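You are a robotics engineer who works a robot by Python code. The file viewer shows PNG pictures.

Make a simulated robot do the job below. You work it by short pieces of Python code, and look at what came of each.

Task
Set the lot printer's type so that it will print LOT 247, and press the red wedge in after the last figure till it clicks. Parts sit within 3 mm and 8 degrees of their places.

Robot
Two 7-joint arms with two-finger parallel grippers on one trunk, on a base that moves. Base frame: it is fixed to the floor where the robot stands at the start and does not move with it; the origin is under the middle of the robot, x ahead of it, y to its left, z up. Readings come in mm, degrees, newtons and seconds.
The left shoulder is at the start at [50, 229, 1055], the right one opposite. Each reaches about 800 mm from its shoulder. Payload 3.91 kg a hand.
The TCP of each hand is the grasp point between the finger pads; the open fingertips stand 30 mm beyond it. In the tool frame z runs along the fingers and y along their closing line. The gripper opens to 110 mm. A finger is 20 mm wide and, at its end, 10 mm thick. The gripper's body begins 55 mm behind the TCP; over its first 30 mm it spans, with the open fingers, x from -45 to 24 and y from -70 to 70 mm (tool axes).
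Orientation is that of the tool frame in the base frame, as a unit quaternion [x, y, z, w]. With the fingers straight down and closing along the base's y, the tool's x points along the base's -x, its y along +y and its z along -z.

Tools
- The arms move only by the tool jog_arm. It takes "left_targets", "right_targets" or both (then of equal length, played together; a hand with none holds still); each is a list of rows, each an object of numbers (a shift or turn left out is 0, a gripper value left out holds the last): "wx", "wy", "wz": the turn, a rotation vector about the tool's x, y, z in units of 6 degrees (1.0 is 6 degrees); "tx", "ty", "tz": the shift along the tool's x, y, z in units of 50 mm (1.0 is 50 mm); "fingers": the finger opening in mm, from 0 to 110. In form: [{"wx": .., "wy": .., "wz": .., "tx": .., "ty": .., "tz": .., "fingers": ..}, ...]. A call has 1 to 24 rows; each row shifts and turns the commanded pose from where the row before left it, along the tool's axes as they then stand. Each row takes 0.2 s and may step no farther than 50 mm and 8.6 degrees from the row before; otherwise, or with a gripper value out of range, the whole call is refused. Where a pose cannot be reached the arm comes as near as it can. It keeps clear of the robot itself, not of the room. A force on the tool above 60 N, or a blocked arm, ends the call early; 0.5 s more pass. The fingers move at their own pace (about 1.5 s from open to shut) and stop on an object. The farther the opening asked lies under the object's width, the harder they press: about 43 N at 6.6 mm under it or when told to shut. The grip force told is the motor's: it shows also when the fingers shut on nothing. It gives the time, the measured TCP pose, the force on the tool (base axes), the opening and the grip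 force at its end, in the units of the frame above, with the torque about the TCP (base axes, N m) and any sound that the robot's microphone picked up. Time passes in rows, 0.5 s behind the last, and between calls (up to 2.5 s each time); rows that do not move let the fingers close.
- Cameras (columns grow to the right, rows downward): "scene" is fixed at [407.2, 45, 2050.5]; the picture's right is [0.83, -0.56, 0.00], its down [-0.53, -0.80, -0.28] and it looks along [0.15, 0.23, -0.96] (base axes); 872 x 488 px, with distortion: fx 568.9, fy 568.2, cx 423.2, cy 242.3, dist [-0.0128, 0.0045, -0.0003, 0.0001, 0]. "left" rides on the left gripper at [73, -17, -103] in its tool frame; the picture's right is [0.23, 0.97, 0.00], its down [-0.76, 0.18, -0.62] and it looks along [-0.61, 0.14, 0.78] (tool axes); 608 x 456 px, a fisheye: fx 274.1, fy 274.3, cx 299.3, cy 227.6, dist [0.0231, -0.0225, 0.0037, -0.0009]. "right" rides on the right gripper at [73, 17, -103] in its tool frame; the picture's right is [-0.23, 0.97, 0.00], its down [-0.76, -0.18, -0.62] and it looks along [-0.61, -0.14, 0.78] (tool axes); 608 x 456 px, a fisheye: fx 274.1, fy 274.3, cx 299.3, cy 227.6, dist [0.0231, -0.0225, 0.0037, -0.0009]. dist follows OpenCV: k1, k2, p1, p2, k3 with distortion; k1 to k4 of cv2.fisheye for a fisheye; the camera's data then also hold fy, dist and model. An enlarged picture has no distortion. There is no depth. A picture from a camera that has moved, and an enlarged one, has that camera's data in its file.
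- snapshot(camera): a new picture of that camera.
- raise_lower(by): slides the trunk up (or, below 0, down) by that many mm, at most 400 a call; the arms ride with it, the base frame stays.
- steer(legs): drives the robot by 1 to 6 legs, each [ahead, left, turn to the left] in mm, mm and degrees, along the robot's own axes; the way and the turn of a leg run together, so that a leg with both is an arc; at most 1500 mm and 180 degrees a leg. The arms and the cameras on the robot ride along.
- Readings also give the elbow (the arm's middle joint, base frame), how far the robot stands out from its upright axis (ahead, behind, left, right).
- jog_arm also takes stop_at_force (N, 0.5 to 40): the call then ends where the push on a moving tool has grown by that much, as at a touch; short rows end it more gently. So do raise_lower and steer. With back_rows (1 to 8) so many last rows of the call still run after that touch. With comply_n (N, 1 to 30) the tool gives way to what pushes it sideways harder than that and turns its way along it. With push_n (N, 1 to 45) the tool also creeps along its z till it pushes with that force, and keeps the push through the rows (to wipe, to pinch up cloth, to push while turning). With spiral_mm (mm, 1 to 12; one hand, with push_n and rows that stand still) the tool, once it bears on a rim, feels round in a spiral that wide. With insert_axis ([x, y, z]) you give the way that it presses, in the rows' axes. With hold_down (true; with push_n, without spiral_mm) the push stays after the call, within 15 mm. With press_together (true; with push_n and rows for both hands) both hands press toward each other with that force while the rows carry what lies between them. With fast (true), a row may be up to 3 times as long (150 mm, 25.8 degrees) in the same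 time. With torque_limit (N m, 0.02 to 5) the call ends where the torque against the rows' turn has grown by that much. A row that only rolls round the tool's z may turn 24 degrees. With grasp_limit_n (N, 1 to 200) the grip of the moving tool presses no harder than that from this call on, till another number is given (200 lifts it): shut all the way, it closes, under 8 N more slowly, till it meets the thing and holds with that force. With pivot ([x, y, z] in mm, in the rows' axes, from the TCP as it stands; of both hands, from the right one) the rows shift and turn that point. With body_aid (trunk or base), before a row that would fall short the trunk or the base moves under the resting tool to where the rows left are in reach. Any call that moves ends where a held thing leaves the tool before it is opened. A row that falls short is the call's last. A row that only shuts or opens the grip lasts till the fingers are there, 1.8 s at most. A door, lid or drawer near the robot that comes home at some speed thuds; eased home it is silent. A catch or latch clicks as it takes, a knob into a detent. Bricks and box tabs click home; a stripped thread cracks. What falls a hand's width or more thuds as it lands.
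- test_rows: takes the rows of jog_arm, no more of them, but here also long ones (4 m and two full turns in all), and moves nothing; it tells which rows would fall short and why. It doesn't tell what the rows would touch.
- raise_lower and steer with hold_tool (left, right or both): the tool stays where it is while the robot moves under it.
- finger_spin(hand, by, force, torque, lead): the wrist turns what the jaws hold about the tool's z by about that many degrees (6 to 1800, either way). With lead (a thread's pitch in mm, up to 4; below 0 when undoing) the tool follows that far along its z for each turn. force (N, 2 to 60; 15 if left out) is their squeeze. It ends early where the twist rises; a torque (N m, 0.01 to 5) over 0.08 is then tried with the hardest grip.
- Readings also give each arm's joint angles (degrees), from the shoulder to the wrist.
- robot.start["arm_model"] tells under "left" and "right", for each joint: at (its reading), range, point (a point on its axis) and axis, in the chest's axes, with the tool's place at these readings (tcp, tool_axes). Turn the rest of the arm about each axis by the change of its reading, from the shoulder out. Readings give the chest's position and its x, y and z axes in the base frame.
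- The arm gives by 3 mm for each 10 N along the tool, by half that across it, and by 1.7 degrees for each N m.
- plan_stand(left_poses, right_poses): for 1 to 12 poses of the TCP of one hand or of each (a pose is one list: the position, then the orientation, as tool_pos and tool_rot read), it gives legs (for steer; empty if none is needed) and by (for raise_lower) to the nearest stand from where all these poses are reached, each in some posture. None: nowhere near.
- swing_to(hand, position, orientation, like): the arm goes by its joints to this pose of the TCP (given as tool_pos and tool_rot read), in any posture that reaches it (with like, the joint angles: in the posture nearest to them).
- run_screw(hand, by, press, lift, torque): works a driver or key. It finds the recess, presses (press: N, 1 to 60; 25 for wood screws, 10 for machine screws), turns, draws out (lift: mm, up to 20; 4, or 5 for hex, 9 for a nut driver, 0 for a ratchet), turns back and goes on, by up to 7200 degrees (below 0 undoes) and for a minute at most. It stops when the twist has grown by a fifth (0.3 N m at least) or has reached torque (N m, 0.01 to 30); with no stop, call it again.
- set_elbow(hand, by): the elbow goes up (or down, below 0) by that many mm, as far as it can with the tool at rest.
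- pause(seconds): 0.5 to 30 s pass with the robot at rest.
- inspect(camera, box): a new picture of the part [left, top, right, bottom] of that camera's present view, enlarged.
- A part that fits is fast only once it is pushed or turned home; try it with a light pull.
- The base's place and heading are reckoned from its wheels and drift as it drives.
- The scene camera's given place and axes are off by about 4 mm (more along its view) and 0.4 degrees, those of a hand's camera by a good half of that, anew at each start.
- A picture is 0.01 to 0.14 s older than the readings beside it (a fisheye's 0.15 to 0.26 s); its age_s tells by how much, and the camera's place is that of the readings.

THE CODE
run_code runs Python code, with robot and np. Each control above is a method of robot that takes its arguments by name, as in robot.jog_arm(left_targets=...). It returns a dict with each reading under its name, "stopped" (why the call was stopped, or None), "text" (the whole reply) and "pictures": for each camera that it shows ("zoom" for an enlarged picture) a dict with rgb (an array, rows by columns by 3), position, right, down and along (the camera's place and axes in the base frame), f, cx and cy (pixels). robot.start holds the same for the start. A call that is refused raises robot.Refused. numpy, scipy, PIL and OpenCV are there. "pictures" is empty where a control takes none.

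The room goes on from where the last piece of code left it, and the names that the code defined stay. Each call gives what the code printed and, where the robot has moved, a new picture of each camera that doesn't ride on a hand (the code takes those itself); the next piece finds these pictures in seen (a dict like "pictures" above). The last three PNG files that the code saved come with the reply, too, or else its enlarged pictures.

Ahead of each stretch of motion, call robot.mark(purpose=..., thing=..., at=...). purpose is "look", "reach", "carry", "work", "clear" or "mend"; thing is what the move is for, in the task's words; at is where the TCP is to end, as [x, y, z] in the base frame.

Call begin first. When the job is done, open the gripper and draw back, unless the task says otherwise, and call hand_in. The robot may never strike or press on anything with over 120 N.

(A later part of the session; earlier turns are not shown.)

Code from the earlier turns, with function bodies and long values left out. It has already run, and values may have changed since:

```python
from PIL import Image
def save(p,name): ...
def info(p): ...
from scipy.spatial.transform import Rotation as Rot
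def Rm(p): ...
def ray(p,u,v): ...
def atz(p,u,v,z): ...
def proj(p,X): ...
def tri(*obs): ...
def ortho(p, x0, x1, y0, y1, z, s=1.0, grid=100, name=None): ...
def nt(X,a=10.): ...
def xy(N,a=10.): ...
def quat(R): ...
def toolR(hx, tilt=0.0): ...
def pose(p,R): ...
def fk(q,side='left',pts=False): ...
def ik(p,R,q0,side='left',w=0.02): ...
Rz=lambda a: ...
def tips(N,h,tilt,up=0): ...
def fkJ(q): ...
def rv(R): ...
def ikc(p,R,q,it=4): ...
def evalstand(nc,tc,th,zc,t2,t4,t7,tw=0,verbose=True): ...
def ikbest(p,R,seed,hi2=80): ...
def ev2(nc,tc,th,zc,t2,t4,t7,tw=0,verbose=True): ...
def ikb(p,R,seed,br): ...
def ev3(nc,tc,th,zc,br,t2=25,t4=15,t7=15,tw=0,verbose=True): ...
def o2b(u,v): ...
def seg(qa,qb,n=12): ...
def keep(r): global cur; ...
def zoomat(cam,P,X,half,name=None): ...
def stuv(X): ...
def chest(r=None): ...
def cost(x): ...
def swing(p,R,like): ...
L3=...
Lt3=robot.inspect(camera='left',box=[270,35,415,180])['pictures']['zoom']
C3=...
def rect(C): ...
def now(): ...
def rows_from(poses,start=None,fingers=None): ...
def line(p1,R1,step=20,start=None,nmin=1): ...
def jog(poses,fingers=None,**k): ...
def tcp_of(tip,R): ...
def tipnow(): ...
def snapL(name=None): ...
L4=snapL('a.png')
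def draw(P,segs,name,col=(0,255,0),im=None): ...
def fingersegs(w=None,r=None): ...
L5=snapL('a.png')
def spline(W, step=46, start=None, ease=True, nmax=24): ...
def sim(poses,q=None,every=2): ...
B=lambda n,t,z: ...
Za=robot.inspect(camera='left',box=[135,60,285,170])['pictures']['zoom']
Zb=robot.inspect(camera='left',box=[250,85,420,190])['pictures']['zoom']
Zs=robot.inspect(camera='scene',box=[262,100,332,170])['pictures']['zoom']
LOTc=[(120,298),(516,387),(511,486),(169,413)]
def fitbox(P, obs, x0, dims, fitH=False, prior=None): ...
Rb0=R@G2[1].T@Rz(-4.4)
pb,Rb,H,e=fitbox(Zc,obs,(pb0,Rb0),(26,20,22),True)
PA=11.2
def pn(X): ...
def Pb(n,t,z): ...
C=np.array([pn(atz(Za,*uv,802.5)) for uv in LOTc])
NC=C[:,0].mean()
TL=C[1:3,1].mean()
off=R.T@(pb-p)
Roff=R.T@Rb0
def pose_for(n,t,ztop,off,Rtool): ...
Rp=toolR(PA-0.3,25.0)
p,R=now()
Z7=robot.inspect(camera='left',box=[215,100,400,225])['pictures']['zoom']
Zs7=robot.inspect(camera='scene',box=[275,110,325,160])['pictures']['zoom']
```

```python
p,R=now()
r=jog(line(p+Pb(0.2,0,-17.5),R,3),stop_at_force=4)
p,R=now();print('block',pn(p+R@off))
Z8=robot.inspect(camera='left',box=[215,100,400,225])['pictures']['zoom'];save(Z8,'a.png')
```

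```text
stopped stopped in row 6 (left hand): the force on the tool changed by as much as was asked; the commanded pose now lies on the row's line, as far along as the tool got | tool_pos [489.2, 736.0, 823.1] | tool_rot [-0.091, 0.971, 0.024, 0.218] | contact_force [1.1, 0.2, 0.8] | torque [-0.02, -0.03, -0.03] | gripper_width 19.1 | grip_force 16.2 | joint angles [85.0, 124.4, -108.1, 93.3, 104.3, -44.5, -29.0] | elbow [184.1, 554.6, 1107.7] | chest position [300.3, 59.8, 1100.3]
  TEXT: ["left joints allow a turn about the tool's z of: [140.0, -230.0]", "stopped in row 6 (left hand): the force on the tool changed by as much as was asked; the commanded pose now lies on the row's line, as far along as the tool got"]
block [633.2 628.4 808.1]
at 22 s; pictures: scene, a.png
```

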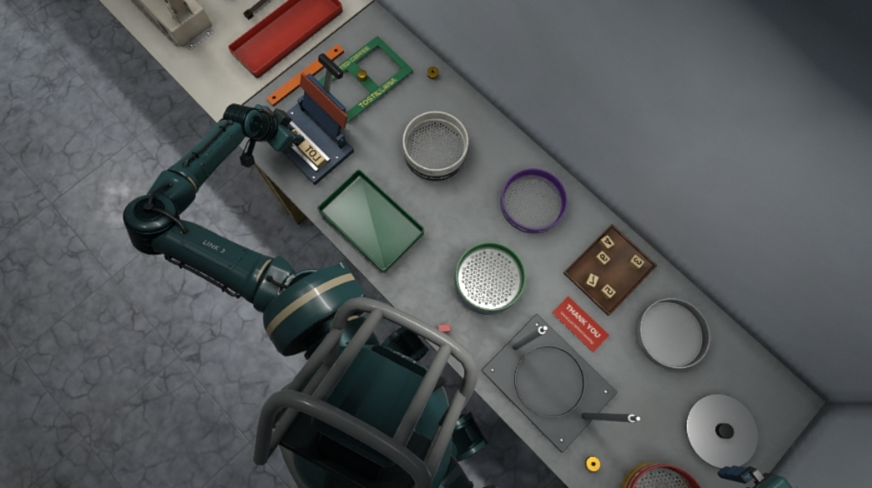

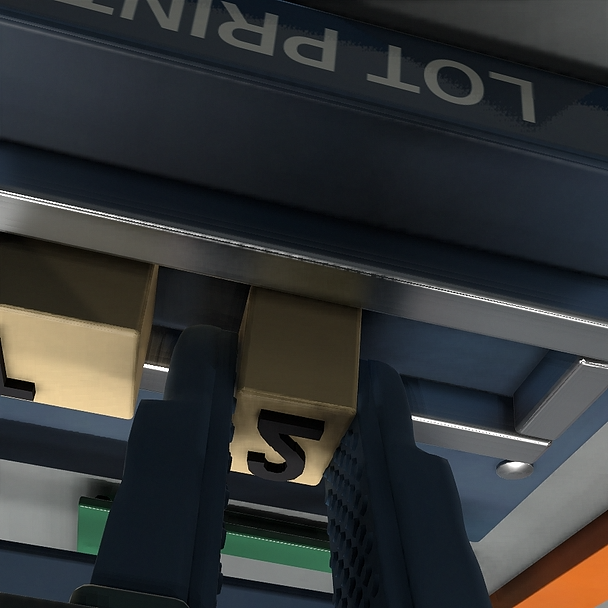

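```python
Zs8=robot.inspect(camera='scene',box=[285,122,315,152])['pictures']['zoom'];save(Zs8,'a.png')
Z8b=robot.inspect(camera='left',box=[240,135,345,220])['pictures']['zoom'];save(Z8b,'b.png')
Z8c=robot.inspect(camera='left',box=[315,135,410,215])['pictures']['zoom'];save(Z8c,'c.png')
print(cur['text'])
```

```text
time_s: 21.8
left_tool_pos: [489.2, 736.0, 823.1]
left_tool_rot: [-0.091, 0.971, 0.024, 0.218]
left_contact_force: [1.1, 0.2, 0.8]
left_torque: [-0.02, -0.03, -0.03]
left_gripper_width: 19.1
left_grip_force: 16.2
left_joint angles: [85.0, 124.4, -108.1, 93.3, 104.3, -44.5, -29.0]
left_elbow: [184.1, 554.6, 1107.7]
right_tool_pos: [767.1, -378.5, 1069.8]
right_tool_rot: [-0.005, 1.0, 0.001, 0.001]
right_contact_force: [0.6, 0.6, -0.5]
right_torque: [0.01, 0.0, -0.01]
right_gripper_width: 110.1
right_grip_force: 0.1
right_joint angles: [-29.9, 127.5, 27.2, 80.6, 122.9, -87.7, 8.4]
right_elbow: [470.4, -407.0, 1263.5]
left joints allow a turn about the tool's z of: [140.0, -230.0]
trunk travel left (down, up): [-320.0, 183.0]
robot x, y, heading: [301.0, 58.6, 0.6]
stands out: [508.0, 295.0, 729.0, 538.0]
chest position: [300.3, 59.8, 1100.3]
chest axes: [[0.9999, 0.011, -0.0001], [-0.011, 0.9999, 0.0001], [0.0001, -0.0001, 1.0]]
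stopped in row 6 (left hand): the force on the tool changed by as much as was asked; the commanded pose now lies on the row's line, as far along as the tool got
at 22 s; pictures: a.png, b.png, c.png
```

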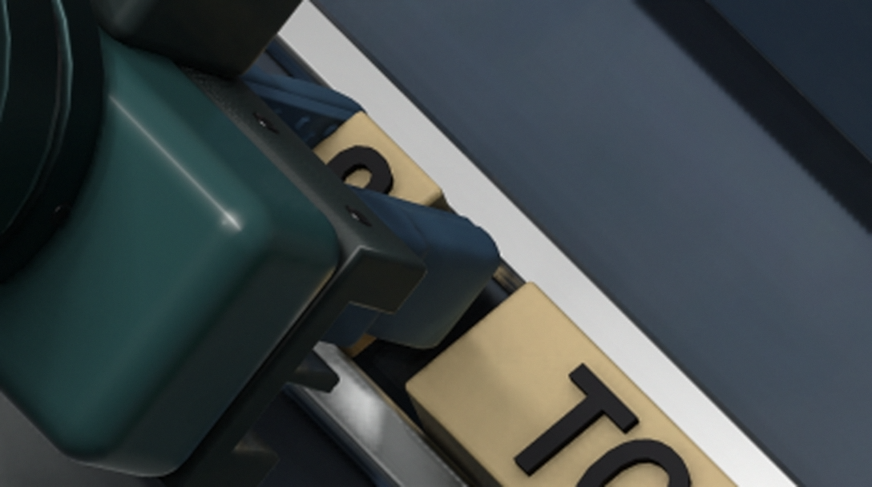

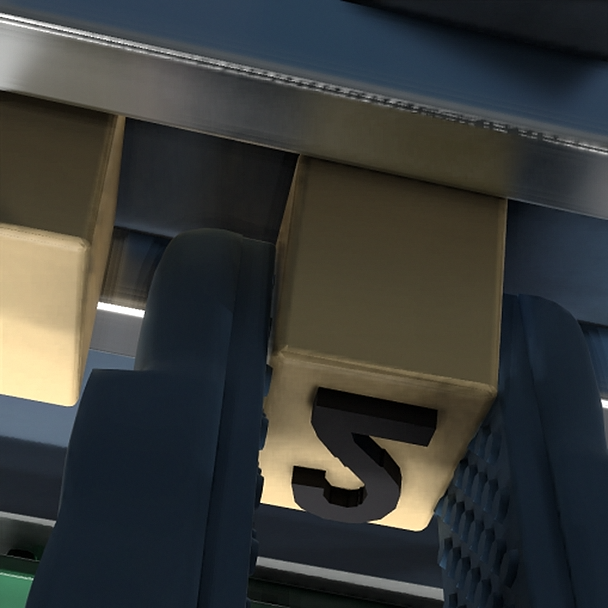

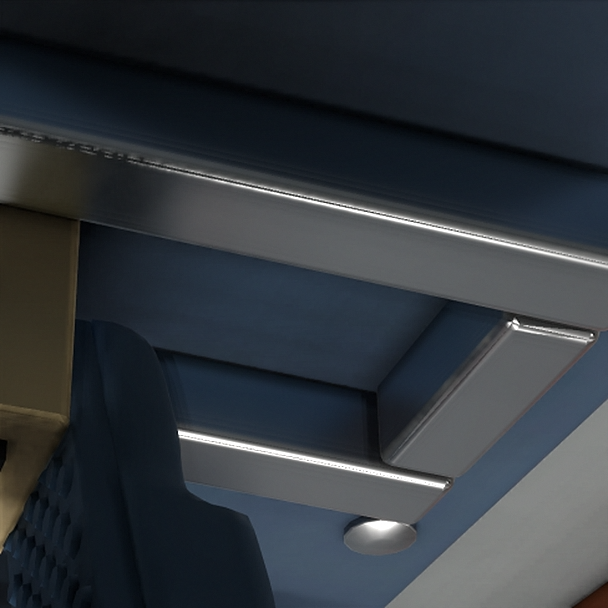

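```python
def atn(P,u,v,n):
    o,d=ray(P,u,v);o=pn(o);d=pn(d);return o+d*(n-o[0])/d[0]
print('scene LOT',pn(atz(Zs8,531,281,802.5)),pn(atz(Zs8,737,487,802.5)))
for z in (805,808,811): print(z,'scene 2',pn(atz(Zs8,361,110,z)),pn(atz(Zs8,442,191,z)),'hand near',pn(atz(Z8b,270,351,z)),pn(atz(Z8b,497,388,z)),'far',pn(atz(Z8b,428,532,z)))
print('hand LOT',pn(atz(Z8b,88,241,802.5)),pn(atz(Z8b,77,407,802.5)))
print('tri LOT',pn(tri((Z8b,88,241),(Za,516,387))[0]),pn(tri((Z8b,77,407),(Za,511,486))[0]))
print('tri stop',pn(tri((Z8c,512,318),(Zb,434,317))[0]),pn(tri((Z8c,451,483),(Zb,413,413))[0]),'floor',pn(tri((Z8c,377,391),(Zb,378,372))[0]),'screw',pn(tri((Z8c,380,536),(Zb,386,455))[0]))
for n in (645,646): print(n,'far rail top',atn(Z8c,300,457,n),'floor',atn(Z8c,300,377,n))
print('near rail inner',pn(atz(Z8b,300,155,788.5)),pn(atz(Z8b,507,199,788.5)))
```

```text
scene LOT [646.4 602.2 802.5] [645.6 553.2 802.5]
805 scene 2 [646.7 642.  805. ] [646.4 622.5 805. ] hand near [624.9 618.4 805. ] [623.8 639.7 805. ] far [652.8 640.5 805. ]
808 scene 2 [646.2 640.4 808. ] [645.8 620.9 808. ] hand near [620.6 618.1 808. ] [619.6 638.6 808. ] far [647.5 639.3 808. ]
811 scene 2 [645.6 638.8 811. ] [645.3 619.3 811. ] hand near [616.4 617.8 811. ] [615.4 637.5 811. ] far [642.2 638.2 811. ]
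hand LOT [617.5 600.9 802.5] [644.5 601.1 802.5]
tri LOT [616.5 600.9 803.4] [641.8 601.2 804.2]
tri stop [614.5 677.6 791.9] [639.4 685.2 793. ] floor [640.1 677.6 782.6] screw [663.8 689.9 785. ]
645 far rail top [645.  671.3 789.2] floor [645.  671.5 778.5]
646 far rail top [646.  671.8 788.5] floor [646.  672.  777.8]
near rail inner [617.  618.1 788.5] [617.  637.9 788.5]
at 22 s; pictures: none, as the robot has not moved
```

```python
p,R=now();p_edge=p.copy()
poses=[(p+Pb(1.7,0,0.3),R)];poses+=line(p+Pb(1.7,0,-12),R,2.5,start=poses[0])
r=jog(poses,stop_at_force=5)
p,R=now();print('moved',pn(p-p_edge),'block',pn(p+R@off))
Z9=robot.inspect(camera='left',box=[215,100,400,225])['pictures']['zoom'];save(Z9,'a.png')
```

```text
stopped stopped in row 6 (left hand): the force on the tool changed by as much as was asked; the commanded pose now lies on the row's line, as far along as the tool got | tool_pos [490.5, 735.8, 814.3] | tool_rot [-0.092, 0.972, 0.02, 0.216] | contact_force [-1.1, -0.7, 0.7] | torque [0.0, 0.0, 0.0] | gripper_width 19.1 | grip_force 16.5 | joint angles [85.4, 123.5, -109.5, 92.4, 104.8, -43.9, -29.4] | elbow [187.8, 555.5, 1104.0] | chest position [300.3, 59.7, 1100.3]
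  TEXT: ["left joints allow a turn about the tool's z of: [140.0, -230.0]", "stopped in row 6 (left hand): the force on the tool changed by as much as was asked; the commanded pose now lies on the row's line, as far along as the tool got"]
moved [ 1.2 -0.4 -8.8] block [634.4 627.8 799.2]
at 24 s; pictures: scene, a.png
```

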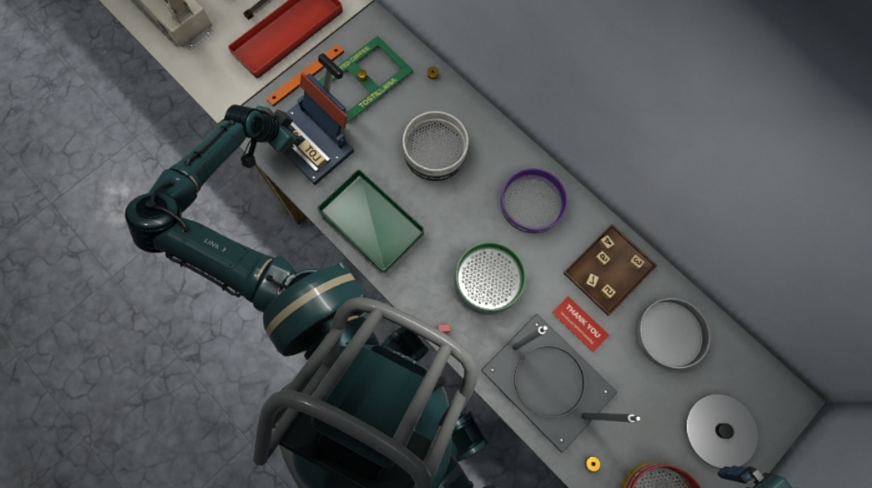

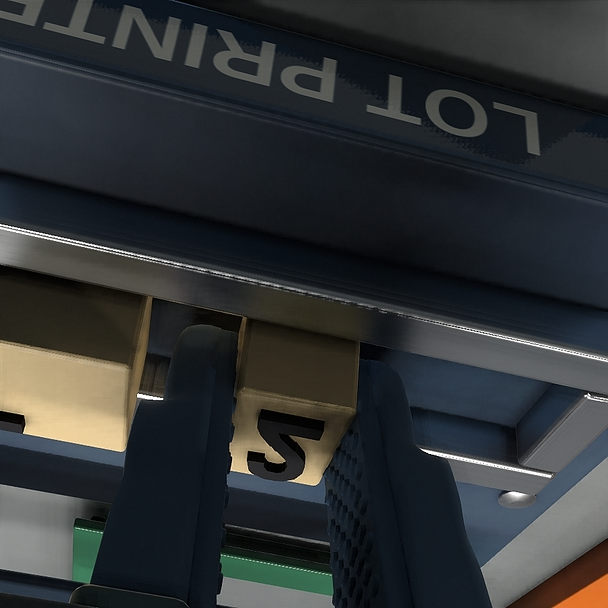

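```python
P2=now();T2=pn(P2[0]+P2[1]@off)
p,R=now()
robot.mark(purpose='clear',thing='figure 2',at=[float(v) for v in p+[0,0,30]])
r=keep(robot.jog_arm(left_targets=[{'fingers':26.5}]+rows_from([(p+[0,0,12],R),(p+[0,0,32],R)])))
L10=snapL();Z10=robot.inspect(camera='left',box=[215,70,400,205])['pictures']['zoom'];save(Z10,'a.png')
c4=rect(np.array([atz(Lt3,*uv,785.5) for uv in C3['2']]))[0],rect(np.array([atz(Lt3,*uv,785.5) for uv in C3['4']]));print(c4)
pre4=np.array([969,116.5,808.])
path=spline([(B(628,610,850),10,25),(B(668,530,892),10,25),(B(810,400,925),8,24),(B(925,190,915),3,22),(B(958,0,860),0,20),(pre4,-1,20)],step=48)
print(len(path));sim(path,every=4)
print(robot.test_rows(left_targets=rows_from(path+[(tcp_of([977,116.4,777],toolR(-1,20)),toolR(-1,20))]))['text'])
```

```text
stopped None | tool_pos [488.1, 735.9, 845.7] | tool_rot [-0.092, 0.972, 0.02, 0.216] | contact_force [0.5, 0.5, -0.4] | torque [0.0, 0.02, -0.01] | gripper_width 26.2 | grip_force 0.1 | joint angles [83.2, 125.6, -103.1, 94.3, 104.9, -48.4, -28.2] | elbow [183.2, 549.5, 1116.4] | chest position [300.2, 59.7, 1100.3]
  TEXT: ["left joints allow a turn about the tool's z of: [140.0, -230.0]"]
(array([935.9,  36.5, 785.5]), (array([972.5, 116.2, 785.5]), np.float64(-91.8), np.float64(-89.6), np.float64(26.04), np.float64(20.4)))
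19
0 [624.4 623.1 838.2] [ 80.9 127.1 -99.1  99.1 103.6 -49.7 -24.6] e 0.0 elbow [ 267.4  507.7 1124.1] d 426
4 [717.6 480.8 909.7] [ 68.9 116.3 -75.  118.4  90.4 -57.9  13.9] e 0.0 elbow [ 330.4  525.  1148.3] d 347
8 [848.6 346.9 924.1] [ 66.1  79.9 -58.6 108.1  75.7 -78.9  33.4] e 0.0 elbow [ 510.1  511.4 1081. ] d 390
12 [929.  175.7 913.5] [ 75.1  46.5 -65.3  90.7  65.  -87.4  41.5] e 0.0 elbow [ 645.4  397.9 1050.1] d 457
16 [958.7  -2.8 858.5] [ 77.5  16.3 -73.9  64.3  59.6 -81.6  45.1] e 0.0 elbow [ 696.8  243.8 1040.3] d 538
18 [974.5 -53.5 808. ] [ 75.2   3.6 -75.2  45.1  57.2 -73.5  40.1] e 0.0 elbow [ 690.2  175.3 1026.1] d 579
every row is in reach
at 25 s; pictures: scene, a.png
```

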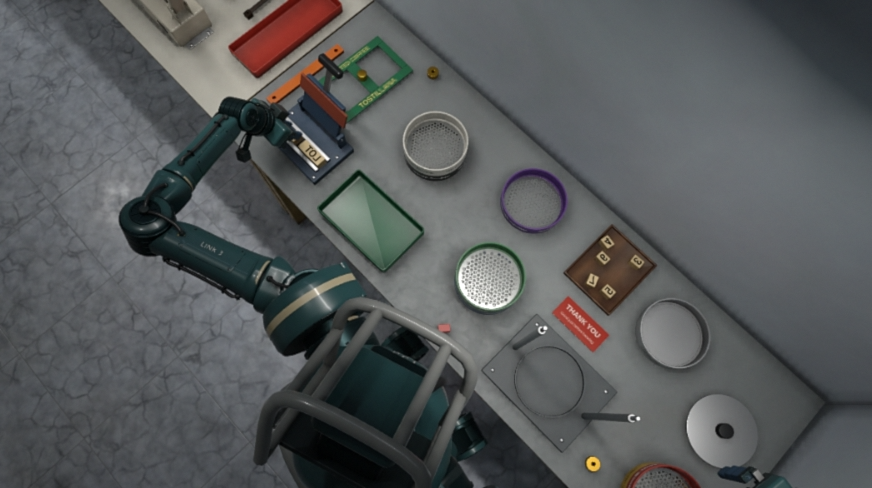

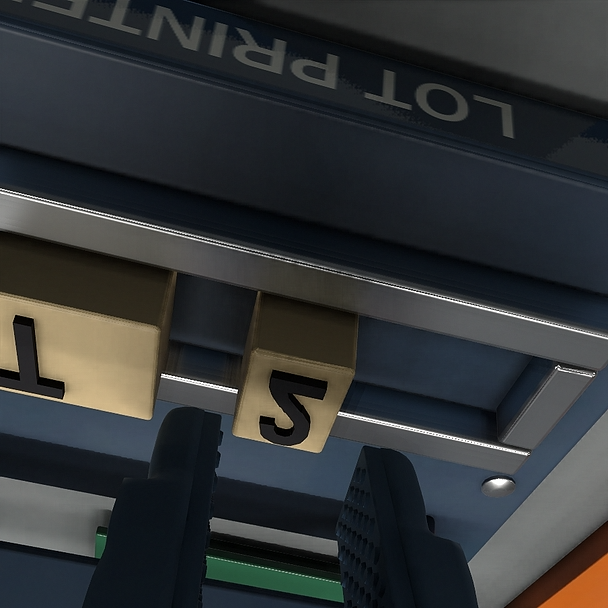

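```python
pre4=np.array([967,116.5,812.])
path=spline([(B(628,610,850),10,25),(B(668,530,892),10,25),(B(810,400,925),8,24),(B(925,190,915),3,22),(B(958,0,862),0,20),(pre4,-1,20)],step=48)
robot.mark(purpose='reach',thing='figure 4',at=[float(v) for v in tcp_of([977,116.4,777],toolR(-1,20))])
r=jog(path,fingers=[None,None]+[42]*(len(path)-2));print(tipnow())
L11=snapL('a.png');Z11=zoomat('left',L11,[972,120,780],55,'b.png')
```

```text
stopped None | tool_pos [956.8, 117.2, 842.2] | tool_rot [0.008, 0.985, 0.0, 0.174] | contact_force [0.5, 0.1, -0.4] | torque [0.01, -0.02, 0.02] | gripper_width 42.0 | grip_force 0.1 | joint angles [76.8, 4.7, -78.0, 47.1, 59.8, -73.7, 41.8] | elbow [648.9, 296.3, 1033.2] | chest position [300.7, 59.1, 1098.3]
  TEXT: ["left joints allow a turn about the tool's z of: [210.0, -140.0]"]
[967.1 117.1 814. ]
at 29 s; pictures: scene, a.png, b.png
```

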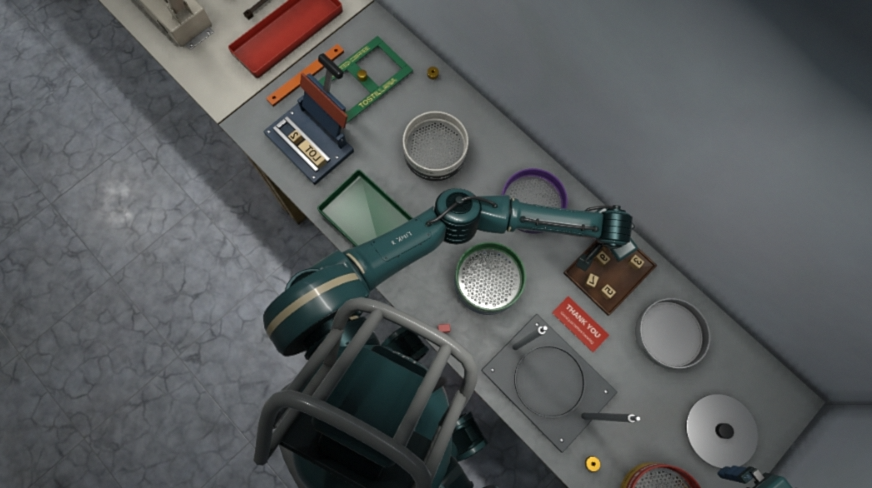

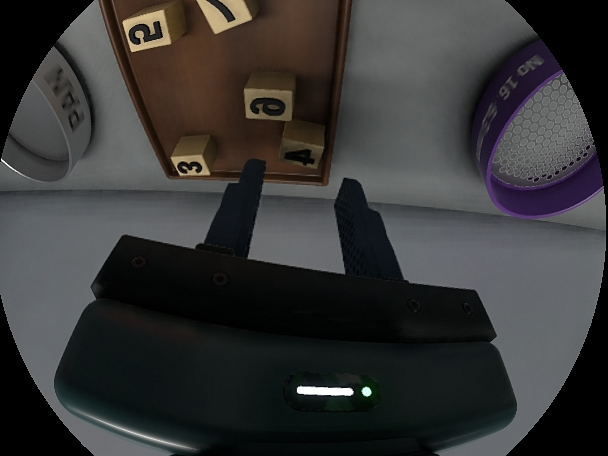

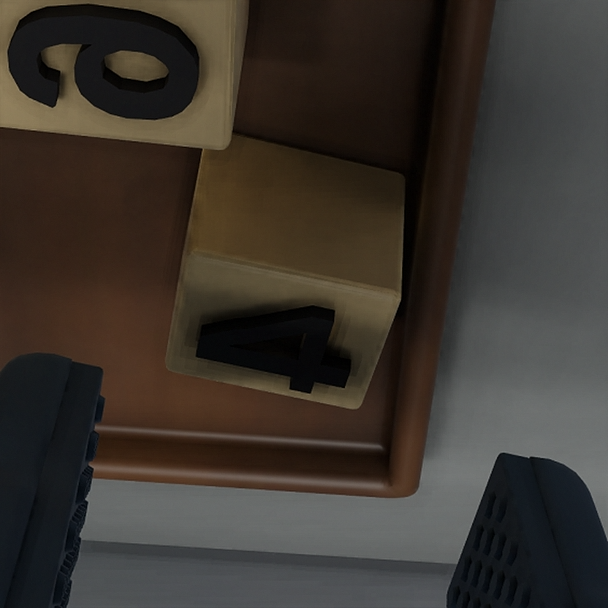

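```python
C11=[(163,370),(187,250),(402,294),(360,410)]
for z in (783,786,788): print(z,*rect(np.array([atz(Z11,*uv,z) for uv in C11])))
for k in range(4): print(*tri((Z11,*C11[k]),(Lt3,*C3['4'][k])))
obs={(1,1,0):C11[0],(1,-1,0):C11[3]} 
obs={(1,1,0):C11[0],(1,-1,0):C11[1],(-1,-1,0):C11[2],(-1,1,0):C11[3],(-1,-1,1):(406,174)}
pb,Rb,H,e=fitbox(Z11,obs,(np.array([972,116,786.]),Rz(-91)),(26,20,24),False,prior=1.0);print(pb,Rot.from_matrix(Rb).as_euler('ZYX',degrees=True),H,e)
# rim height: far wall inner foot and its top edge
print('far wall foot',atz(Z11,250,437,762),'outer top',[atz(Z11,250,487,z) for z in (768,772,776)])
ims=[]
for z in (768,772,776):
    a=ortho(L11,940,1040,90,170,z,4,0).astype(float);b=ortho(L5,940,1040,90,170,z,4,0).astype(float);c=ortho(L4,940,1040,90,170,z,4,0).astype(float)
    ims.append(np.vstack([a,c]))
Image.fromarray(np.clip(np.hstack(ims)*1.5,0,255).astype(np.uint8)).save('a.png')
print('near-left rim corner',tri((L3,447,37),(L5,519,89),(L4,481,60)))
```

```text
783 [971.3 116.9 783. ] -89.7 -90.1 26.69 20.39
786 [968.5 116.6 786. ] -89.7 -90.1 26.08 19.92
788 [966.7 116.3 788. ] -89.7 -90.1 25.68 19.61
[981.3 103.3 784.7] [1.031293183616603, 1.0312931836166324]
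[961.1 103.3 785.1] [1.2588960146064818, 1.2588960146063164]
[962.  129.8 783.9] [1.400979330358902, 1.4009793303588818]
[982.8 130.  784.1] [1.6775540885372746, 1.6775540885373037]
[969.8 116.7 784.8] [-90.1   0.5   1.2] 24.0 [ 2.   1.3  1.2 -1.7 -1.3  1.3 -1.6  1.7 -0.4 -2.5]
far wall foot [1013.4  119.5  762. ] outer top [array([1018.4,  120.9,  768. ]), array([1013.8,  120.4,  772. ]), array([1009.2,  119.9,  776. ])]
near-left rim corner (array([844.9, 110.3, 773.5]), [1.3668262865591325, 0.7214785390846842, 0.6652462862308864])
at 29 s; pictures: a.png
```

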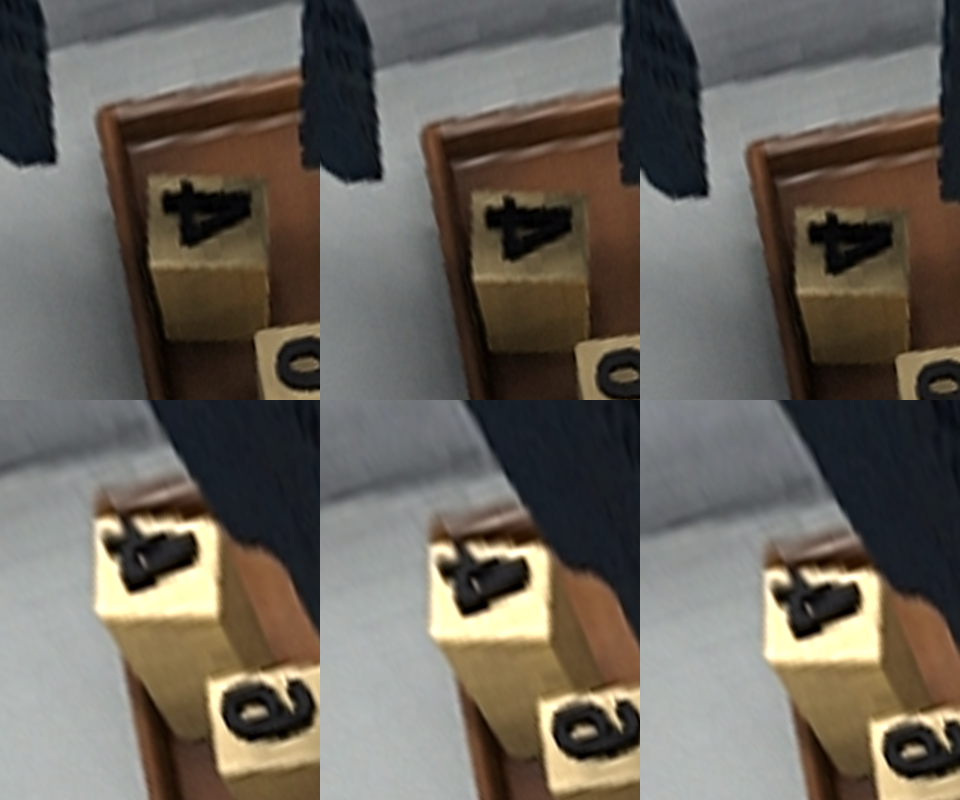

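```python
R4=toolR(0,20)
tipg=np.array([974.3,116.7,775.8])
r=jog(line(tcp_of(tipg,R4),R4,7),stop_at_force=5);print(tipnow())
Z12=robot.inspect(camera='left',box=[240,110,370,230])['pictures']['zoom'];save(Z12,'a.png')
if not r['stopped'] and abs(tipnow()[2]-776)<1.6:
    r=keep(robot.jog_arm(left_targets=[{'fingers':0}],grasp_limit_n=22));print(tipnow())
    Z13=robot.inspect(camera='left',box=[240,110,370,230])['pictures']['zoom'];save(Z13,'b.png');G4=now()
```

```text
stopped None | tool_pos [965.7, 115.3, 803.3] | tool_rot [0.003, 0.985, 0.0, 0.173] | contact_force [0.1, 0.9, 0.4] | torque [0.03, 0.0, 0.02] | gripper_width 42.2 | grip_force 1.0 | joint angles [74.0, 0.6, -78.1, 38.0, 58.5, -68.5, 38.6] | elbow [644.9, 276.0, 1020.2] | chest position [300.7, 59.1, 1098.3]
  TEXT: ["left joints allow a turn about the tool's z of: [210.0, -140.0]"]
[975.9 115.3 775.1]
stopped None | tool_pos [964.5, 116.6, 802.9] | tool_rot [0.003, 0.985, 0.001, 0.175] | contact_force [0.2, -1.1, 2.0] | torque [0.04, -0.02, -0.02] | gripper_width 25.1 | grip_force 19.2 | joint angles [74.0, 0.5, -78.1, 37.9, 58.4, -68.4, 38.7] | elbow [644.0, 277.1, 1021.0] | chest position [300.7, 59.1, 1098.3]
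  TEXT: ["left joints allow a turn about the tool's z of: [210.0, -140.0]"]
[974.8 116.6 774.7]
at 32 s; pictures: scene, a.png, b.png
```

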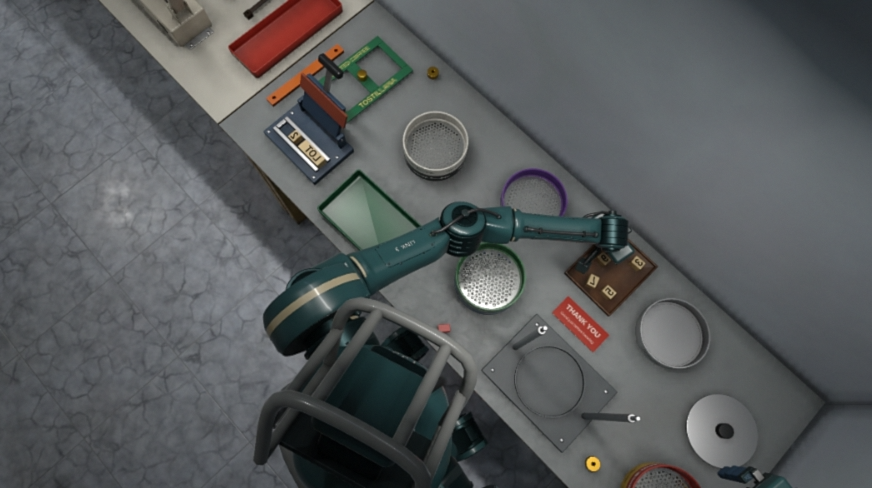

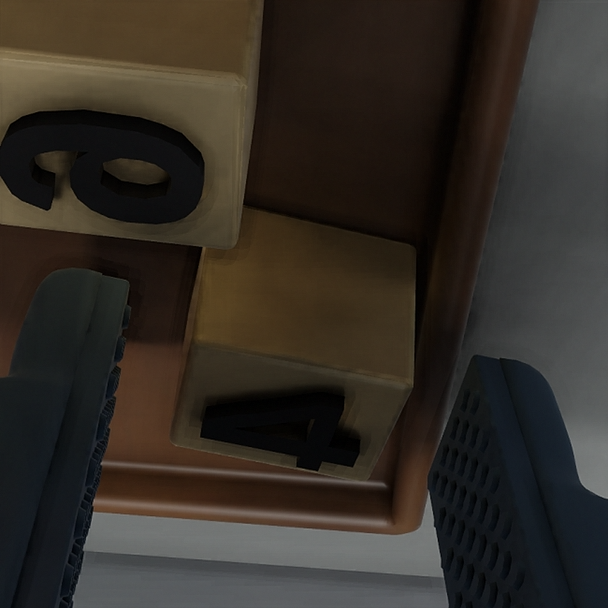

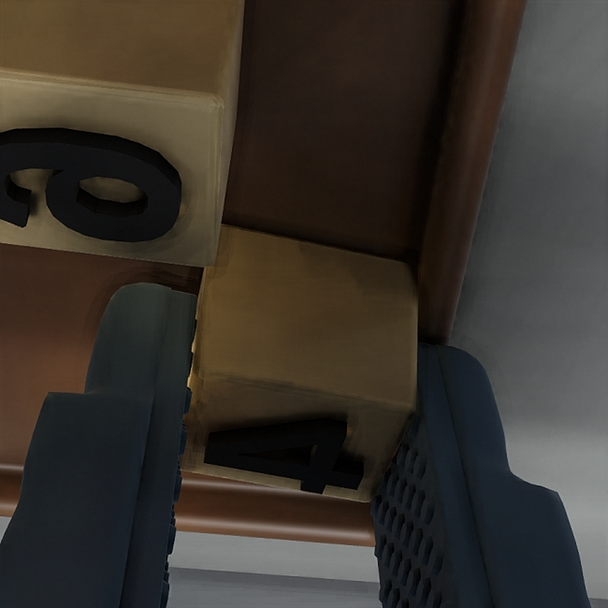

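```python
hov=Pb(634,661,822)
path=spline([(B(978,-50,825),0,20),(B(955,40,890),15,20),(B(900,220,920),42,20),(B(780,400,920),72,20),(B(642,525,885),95,20),(hov,101.2,20)],step=48)
print(len(path));sim(path,every=3)
t=robot.test_rows(left_targets=rows_from(path+[(tcp_of(Pb(634,645,789),toolR(101.2,20)),toolR(101.2,20))]))['text'];print(t)
if t.startswith('every row'):
    robot.mark(purpose='carry',thing='figure 4',at=[float(v) for v in tcp_of(Pb(634,636,789),toolR(101.2,20))])
    r=jog(path);print(pn(tipnow()))
    L14=snapL('a.png');Z14=robot.inspect(camera='left',box=[220,60,400,230])['pictures']['zoom'];save(Z14,'b.png')
    Zs14=robot.inspect(camera='scene',box=[270,105,330,165])['pictures']['zoom'];save(Zs14,'c.png')
```

```text
21
0 [979.7 -53.3 799.8] [ 75.5   2.5 -76.6  42.2  58.3 -71.9  39.7] e 0.0 elbow [ 689.9  168.8 1025.2] d 584
3 [956.   36.5 888.9] [ 80.3  20.5 -73.4  69.2  59.4 -88.7  59. ] e 0.0 elbow [ 697.6  265.2 1053.8] d 525
6 [919.5 168.8 916.9] [ 81.3  40.6 -72.6  88.1  63.1 -97.1  76.1] e 0.0 elbow [ 666.2  368.3 1066.6] d 466
9 [859.1 295.  920. ] [  80.5   61.1  -72.6  102.4   67.1 -100.5   90.3] e 0.0 elbow [ 598.8  455.4 1076.7] d 414
12 [774.2 406.3 919.9] [  77.5   82.9  -71.2  113.7   71.4 -100.6  100.2] e 0.0 elbow [ 499.3  515.6 1092.2] d 367
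15 [666.6 492.1 897.4] [ 68.5 107.  -71.7 123.1  74.8 -90.8 108. ] e 0.0 elbow [ 378.2  532.4 1130.6] d 326
18 [619.5 609.8 851. ] [ 60.2 116.6 -80.5 109.1  75.8 -71.2  98.8] e 0.0 elbow [ 337.5  522.9 1161.3] d 387
20 [620.  674.1 822. ] [ 56.8 112.7 -84.3  94.2  79.2 -62.6  90.2] e 0.0 elbow [ 358.5  527.2 1155.2] d 445
every row is in reach
stopped None | tool_pos [493.4, 758.4, 849.2] | tool_rot [0.762, -0.624, -0.134, -0.109] | contact_force [0.2, -0.1, 0.3] | torque [0.02, 0.0, 0.01] | gripper_width 25.1 | grip_force 19.4 | joint angles [65.8, 112.8, -89.4, 95.0, 76.2, -66.0, 90.0] | elbow [251.6, 582.9, 1142.0] | chest position [300.5, 59.7, 1099.6]
  TEXT: ["left joints allow a turn about the tool's z of: [260.0, -80.0]"]
[631.2 658.3 821. ]
at 37 s; pictures: scene, a.png, b.png, c.png
```

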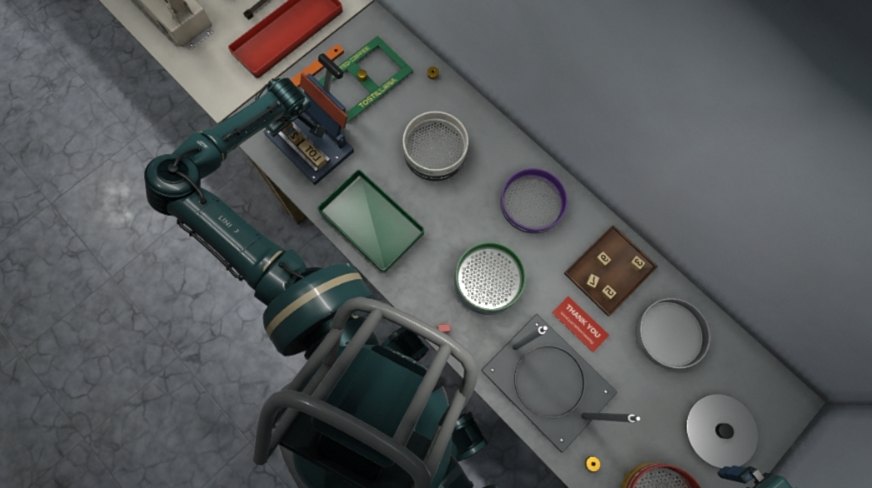

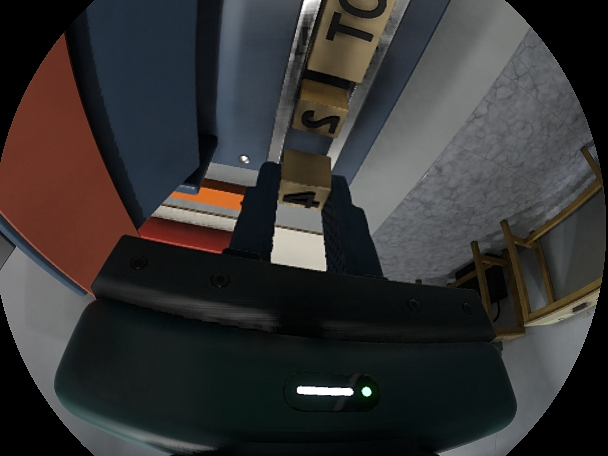

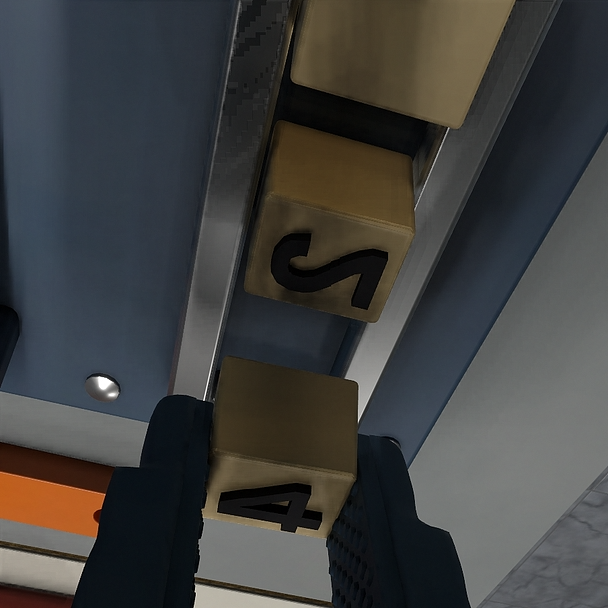

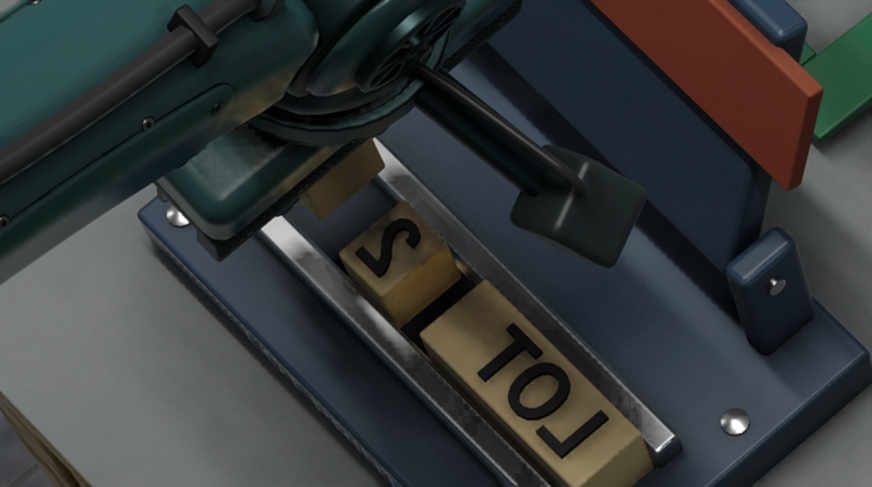

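```python
def boxfit_pn(P,obs,n,t,z,prior=3.0):
    pb,Rb,H,e=fitbox(P,obs,(Pb(n,t,z),Rz(PA)),(26,20,24),False,prior=prior)
    print(pn(pb),Rot.from_matrix(Rz(-PA)@Rb).as_euler('ZYX',degrees=True),e);return pb,Rb
print('held');pb4,Rb4=boxfit_pn(Z14,{(1,-1,1):(222,355),(-1,-1,1):(360,381),(1,-1,0):(209,451),(-1,-1,0):(358,478),(-1,1,0):(328,539)},631,654,831,0.5)
print('two');boxfit_pn(Z14,{(1,-1,1):(276,119),(-1,-1,1):(414,157),(1,-1,0):(261,193),(-1,-1,0):(416,230),(-1,1,0):(376,324),(1,1,0):(243,291)},634,628,799,0.5)
for z in (799,801): print(z,'LOT',pn(atz(Z14,290,82,z)),pn(atz(Z14,461,130,z)),'2',pn(atz(Z14,261,193,z)),pn(atz(Z14,416,230,z)),pn(atz(Z14,376,324,z)),pn(atz(Z14,243,291,z)))
for z in (785,787): print(z,'far rail in',pn(atz(Z14,291,0,z)),pn(atz(Z14,210,398,z)),'near rail in',pn(atz(Z14,448,129,z)),pn(atz(Z14,345,377,z)),'outer',pn(atz(Z14,238,0,z)),pn(atz(Z14,172,393,z)),pn(atz(Z14,560,0,z)),pn(atz(Z14,362,420,z)))
print('scene: held bottom',pn(atz(Zs14,385,166,810.5)),pn(atz(Zs14,323,221,810.5)),'2 bottom',pn(atz(Zs14,462,277,778.5)),pn(atz(Zs14,399,328,778.5)),'2 top',pn(atz(Zs14,403,200,802.5)),pn(atz(Zs14,339,254,802.5)),'LOT',pn(atz(Zs14,485,279,802.5)),pn(atz(Zs14,420,334,802.5)))
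p,R=now();print(Rot.from_matrix(R@G4[1].T).as_euler('ZYX',degrees=True), R.T@(pb4-p))
```

```text
held
[628.1 655.2 833.7] [ 2.2 -0.5 -0.3] [ 1.6 -1.  -1.8 -1.1  0.7  0.5 -0.9 -0.4  0.4  2. ]
two
[627.5 628.6 800.4] [1.4 1.7 1.1] [ 1.  -0.1 -0.6 -1.8  2.3 -1.2 -2.3  0.1  0.2  1.1 -0.7  2. ]
799 LOT [640.6 601.9 799. ] [613.7 601.8 799. ] 2 [641.  619.7 799. ] [614.  619.1 799. ] [613.9 639.5 799. ] [640.2 639.3 799. ]
801 LOT [640.7 601.  801. ] [614.3 600.9 801. ] 2 [641.2 618.5 801. ] [614.5 617.9 801. ] [614.4 638.  801. ] [640.3 637.8 801. ]
785 far rail in [642.5 597.3 785. ] [641.1 682.4 785. ] near rail in [612.1 608.7 785. ] [611.9 666.5 785. ] outer [650.3 599.3 785. ] [650.3 683.5 785. ] [603.9 587.3 785. ] [603.7 678.6 785. ]
787 far rail in [642.6 596.5 787. ] [641.2 680.4 787. ] near rail in [612.6 607.8 787. ] [612.4 664.7 787. ] outer [650.3 598.5 787. ] [650.3 681.5 787. ] [604.5 586.7 787. ] [604.3 676.7 787. ]
scene: held bottom [648.4 647.2 810.5] [623.4 646.7 810.5] 2 bottom [646.4 620.3 778.5] [621.6 621.1 778.5] 2 top [646.3 639.4 802.5] [621.  639.5 802.5] LOT [646.3 602.6 802.5] [620.7 602.8 802.5]
[101.7   0.3  -0.1] [-1.4  3.2 17. ]
at 37 s; pictures: none, as the robot has not moved
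```

```python
p,R=now();R4p=Rz(-0.8)@R
tip=tipnow()+Pb(-1.5,0,-19.5)
r=jog(line(tcp_of(tip,R4p),R4p,7));print(pn(tipnow()))
Z15=robot.inspect(camera='left',box=[220,60,400,230])['pictures']['zoom'];save(Z15,'b.png')
Zs15=robot.inspect(camera='scene',box=[280,118,320,158])['pictures']['zoom'];save(Zs15,'c.png')
```

```text
stopped None | tool_pos [493.6, 758.1, 831.2] | tool_rot [0.758, -0.629, -0.133, -0.11] | contact_force [-0.3, 0.3, 0.2] | torque [0.04, 0.01, -0.01] | gripper_width 25.1 | grip_force 19.3 | joint angles [64.9, 111.5, -92.4, 94.1, 75.6, -62.3, 90.8] | elbow [257.9, 582.8, 1136.5] | chest position [300.5, 59.9, 1099.6]
  TEXT: ["left joints allow a turn about the tool's z of: [260.0, -80.0]"]
[631.5 658.  803. ]
at 38 s; pictures: scene, b.png, c.png
```

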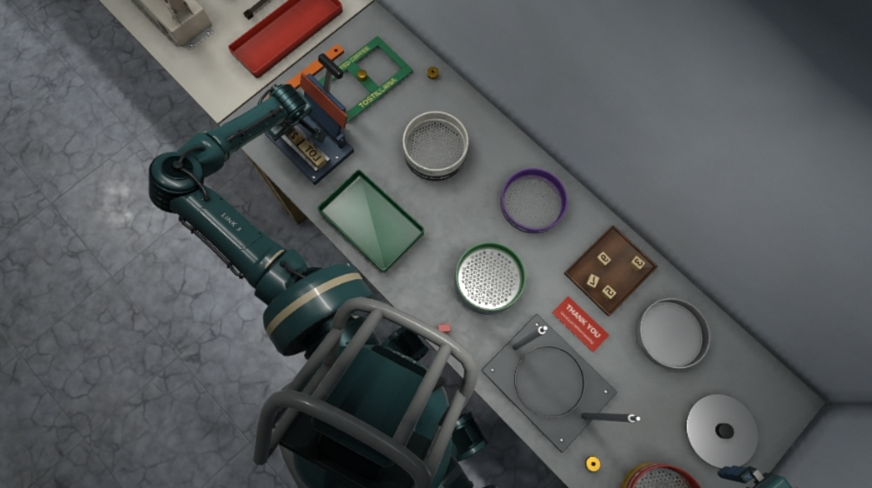

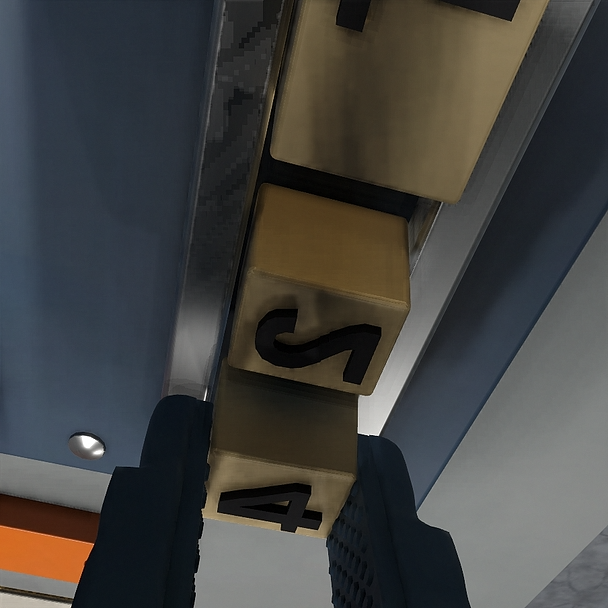

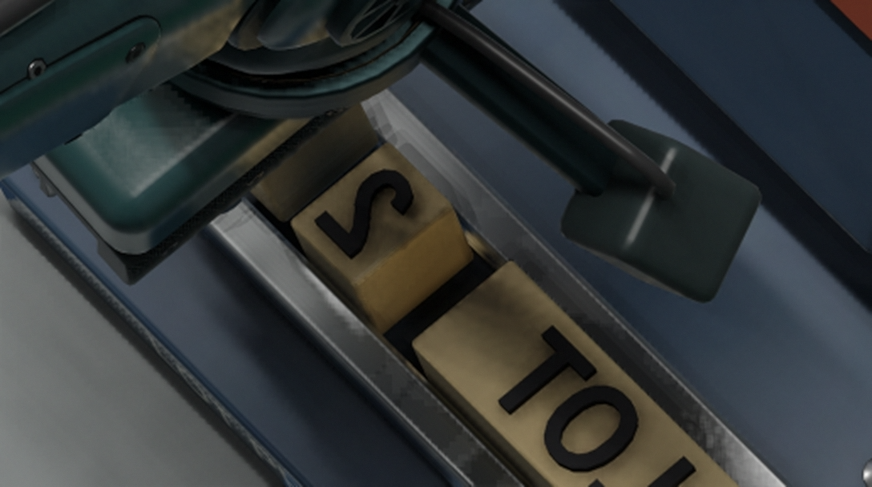

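```python
print('held');boxfit_pn(Z15,{(1,-1,1):(222,355),(-1,-1,1):(360,381),(1,-1,0):(209,451),(-1,-1,0):(358,478),(-1,1,0):(328,539)},631,654,813,0.5)
print('two');boxfit_pn(Z15,{(1,-1,1):(262,181),(-1,-1,1):(407,218),(1,-1,0):(245,267),(-1,-1,0):(411,306),(-1,1,0):(370,397),(1,1,0):(226,364)},628,628,799,0.5)
for z in (800.5,): print(z,'LOT',pn(atz(Z15,269,157,z)),pn(atz(Z15,459,205,z)))
for z in (786.5,): print(z,'far rail in',pn(atz(Z15,284,0,z)),pn(atz(Z15,205,398,z)),'near rail in',pn(atz(Z15,443,203,z)),pn(atz(Z15,411,278,z)),'outer',pn(atz(Z15,218,0,z)),pn(atz(Z15,168,393,z)),pn(atz(Z15,597,0,z)),pn(atz(Z15,369,433,z)))
print('scene: held bottom',pn(atz(Zs15,380,142,793.5)),pn(atz(Zs15,287,222,793.5)),'2 top',pn(atz(Zs15,386,142,802.5)),pn(atz(Zs15,291,221,802.5)),'LOT',pn(atz(Zs15,510,260,802.5)),pn(atz(Zs15,412,342,802.5)))
```

```text
held
[627.1 655.3 813.7] [ 1.5 -0.4 -0.3] [ 1.6 -1.  -1.8 -1.1  0.7  0.5 -0.9 -0.4  0.4  2. ]
two
[627.1 629.5 799.2] [0.5 1.1 1. ] [-0.3 -0.6  0.9 -0.6  1.8 -0.3 -1.9 -0.5 -0.6  0.6  0.1  1.6]
800.5 LOT [640.5 601.4 800.5] [613.9 601.3 800.5]
786.5 far rail in [642.3 589.1 786.5] [642.2 661.  786.5] near rail in [612.1 609.5 786.5] [612.  623.3 786.5] outer [650.5 591.1 786.5] [649.8 661.7 786.5] [604.3 579.9 786.5] [606.9 661.2 786.5]
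scene: held bottom [647.  645.1 793.5] [622.1 645.  793.5] 2 top [646.2 639.4 802.5] [621.3 639.7 802.5] LOT [646.4 602.5 802.5] [620.8 602.9 802.5]
at 38 s; pictures: none, as the robot has not moved
```

```python
p,R=now();p_s=p.copy()
poses=line(p+Pb(-0.5,0,-12.3),R,3.2)
poses+=line(p+Pb(-0.5,-28,-12.3),R,3.2,start=poses[-1])
r=jog(poses,stop_at_force=5)
p,R=now();print(len(poses),'moved',pn(p-p_s),pn(tipnow()))
Z16=robot.inspect(camera='left',box=[220,60,400,230])['pictures']['zoom'];save(Z16,'b.png')
Zs16=robot.inspect(camera='scene',box=[280,118,320,158])['pictures']['zoom'];save(Zs16,'c.png')
```

```text
stopped stopped in row 6 (left hand): the force on the tool changed by as much as was asked; the commanded pose now lies on the row's line, as far along as the tool got | tool_pos [492.4, 758.1, 820.4] | tool_rot [0.757, -0.629, -0.133, -0.112] | contact_force [-0.4, 0.0, 5.0] | torque [0.0, 0.08, 0.02] | gripper_width 25.1 | grip_force 19.1 | joint angles [66.7, 110.7, -95.2, 93.6, 74.6, -61.4, 91.5] | elbow [261.1, 585.1, 1134.1] | chest position [300.2, 57.8, 1100.7]
  TEXT: ["left joints allow a turn about the tool's z of: [260.0, -80.0]", "stopped in row 6 (left hand): the force on the tool changed by as much as was asked; the commanded pose now lies on the row's line, as far along as the tool got"]
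13 moved [ -1.2   0.2 -10.8] [630.5 658.3 792.2]
at 40 s; pictures: scene, b.png, c.png
```

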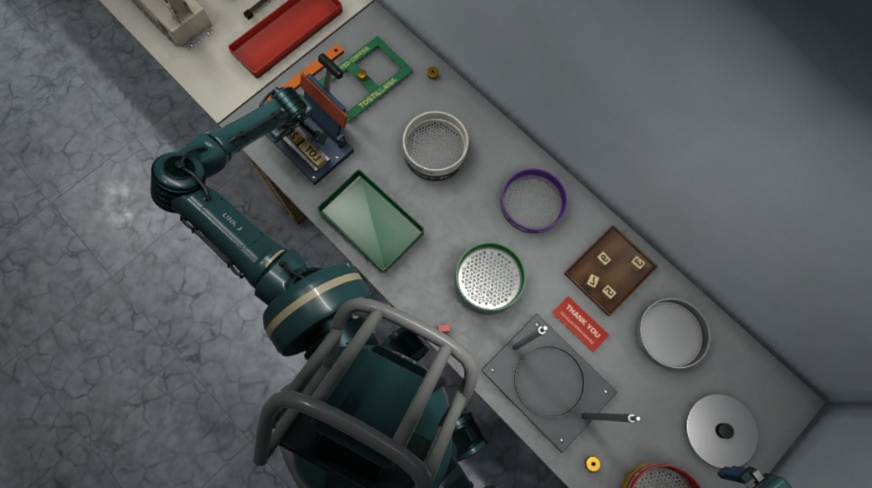

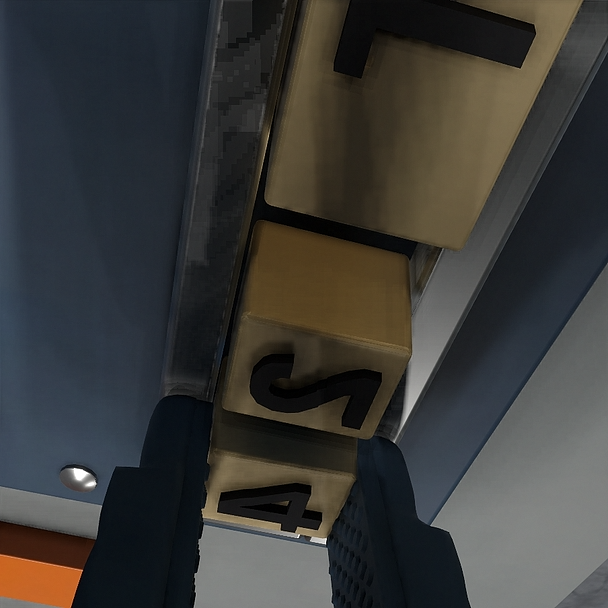

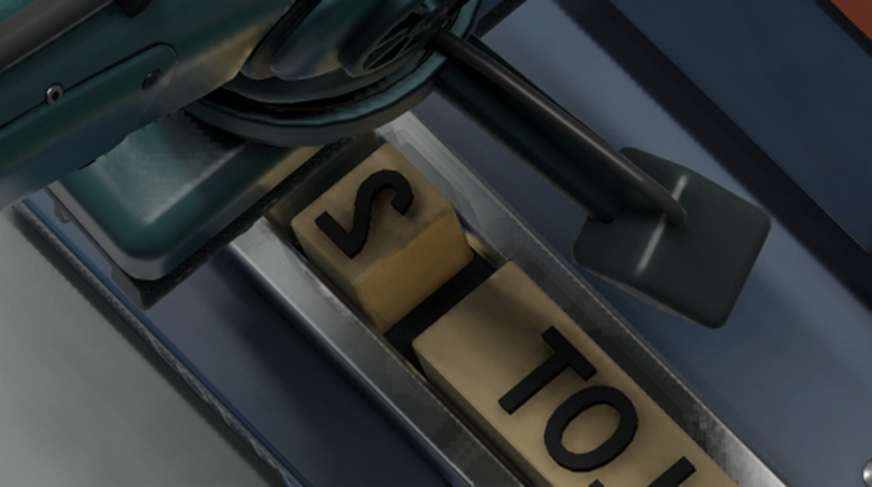

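```python
p,R=now();p_s=p.copy()
poses=[(p+Pb(0.3,-0.5,2.0),R)]
poses+=line(p+Pb(0.3,-28,2.0),R,3.2,start=poses[-1])
robot.mark(purpose='work',thing='figures 2 and 4, pushed up to LOT',at=[float(v) for v in p+Pb(0,-23,1)])
r=jog(poses,stop_at_force=7)
p,R=now();print(len(poses),'moved',pn(p-p_s),pn(tipnow()))
Z17=robot.inspect(camera='left',box=[220,60,400,230])['pictures']['zoom'];save(Z17,'b.png')
Zs17=robot.inspect(camera='scene',box=[280,118,320,158])['pictures']['zoom'];save(Zs17,'c.png')
```

```text
stopped stopped in row 4 (left hand): the force on the tool changed by as much as was asked; the commanded pose now lies on the row's line, as far along as the tool got | tool_pos [493.1, 754.2, 820.1] | tool_rot [0.758, -0.629, -0.132, -0.11] | contact_force [-0.2, -1.6, 2.6] | torque [-0.05, 0.01, -0.02] | gripper_width 25.1 | grip_force 19.1 | joint angles [66.5, 110.9, -94.9, 94.2, 74.6, -61.5, 91.9] | elbow [260.5, 585.0, 1135.5] | chest position [300.3, 57.8, 1100.7]
  TEXT: ["left joints allow a turn about the tool's z of: [260.0, -80.0]", "stopped in row 4 (left hand): the force on the tool changed by as much as was asked; the commanded pose now lies on the row's line, as far along as the tool got"]
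10 moved [-0.1 -4.  -0.3] [630.3 654.2 791.9]
at 41 s; pictures: scene, b.png, c.png
```

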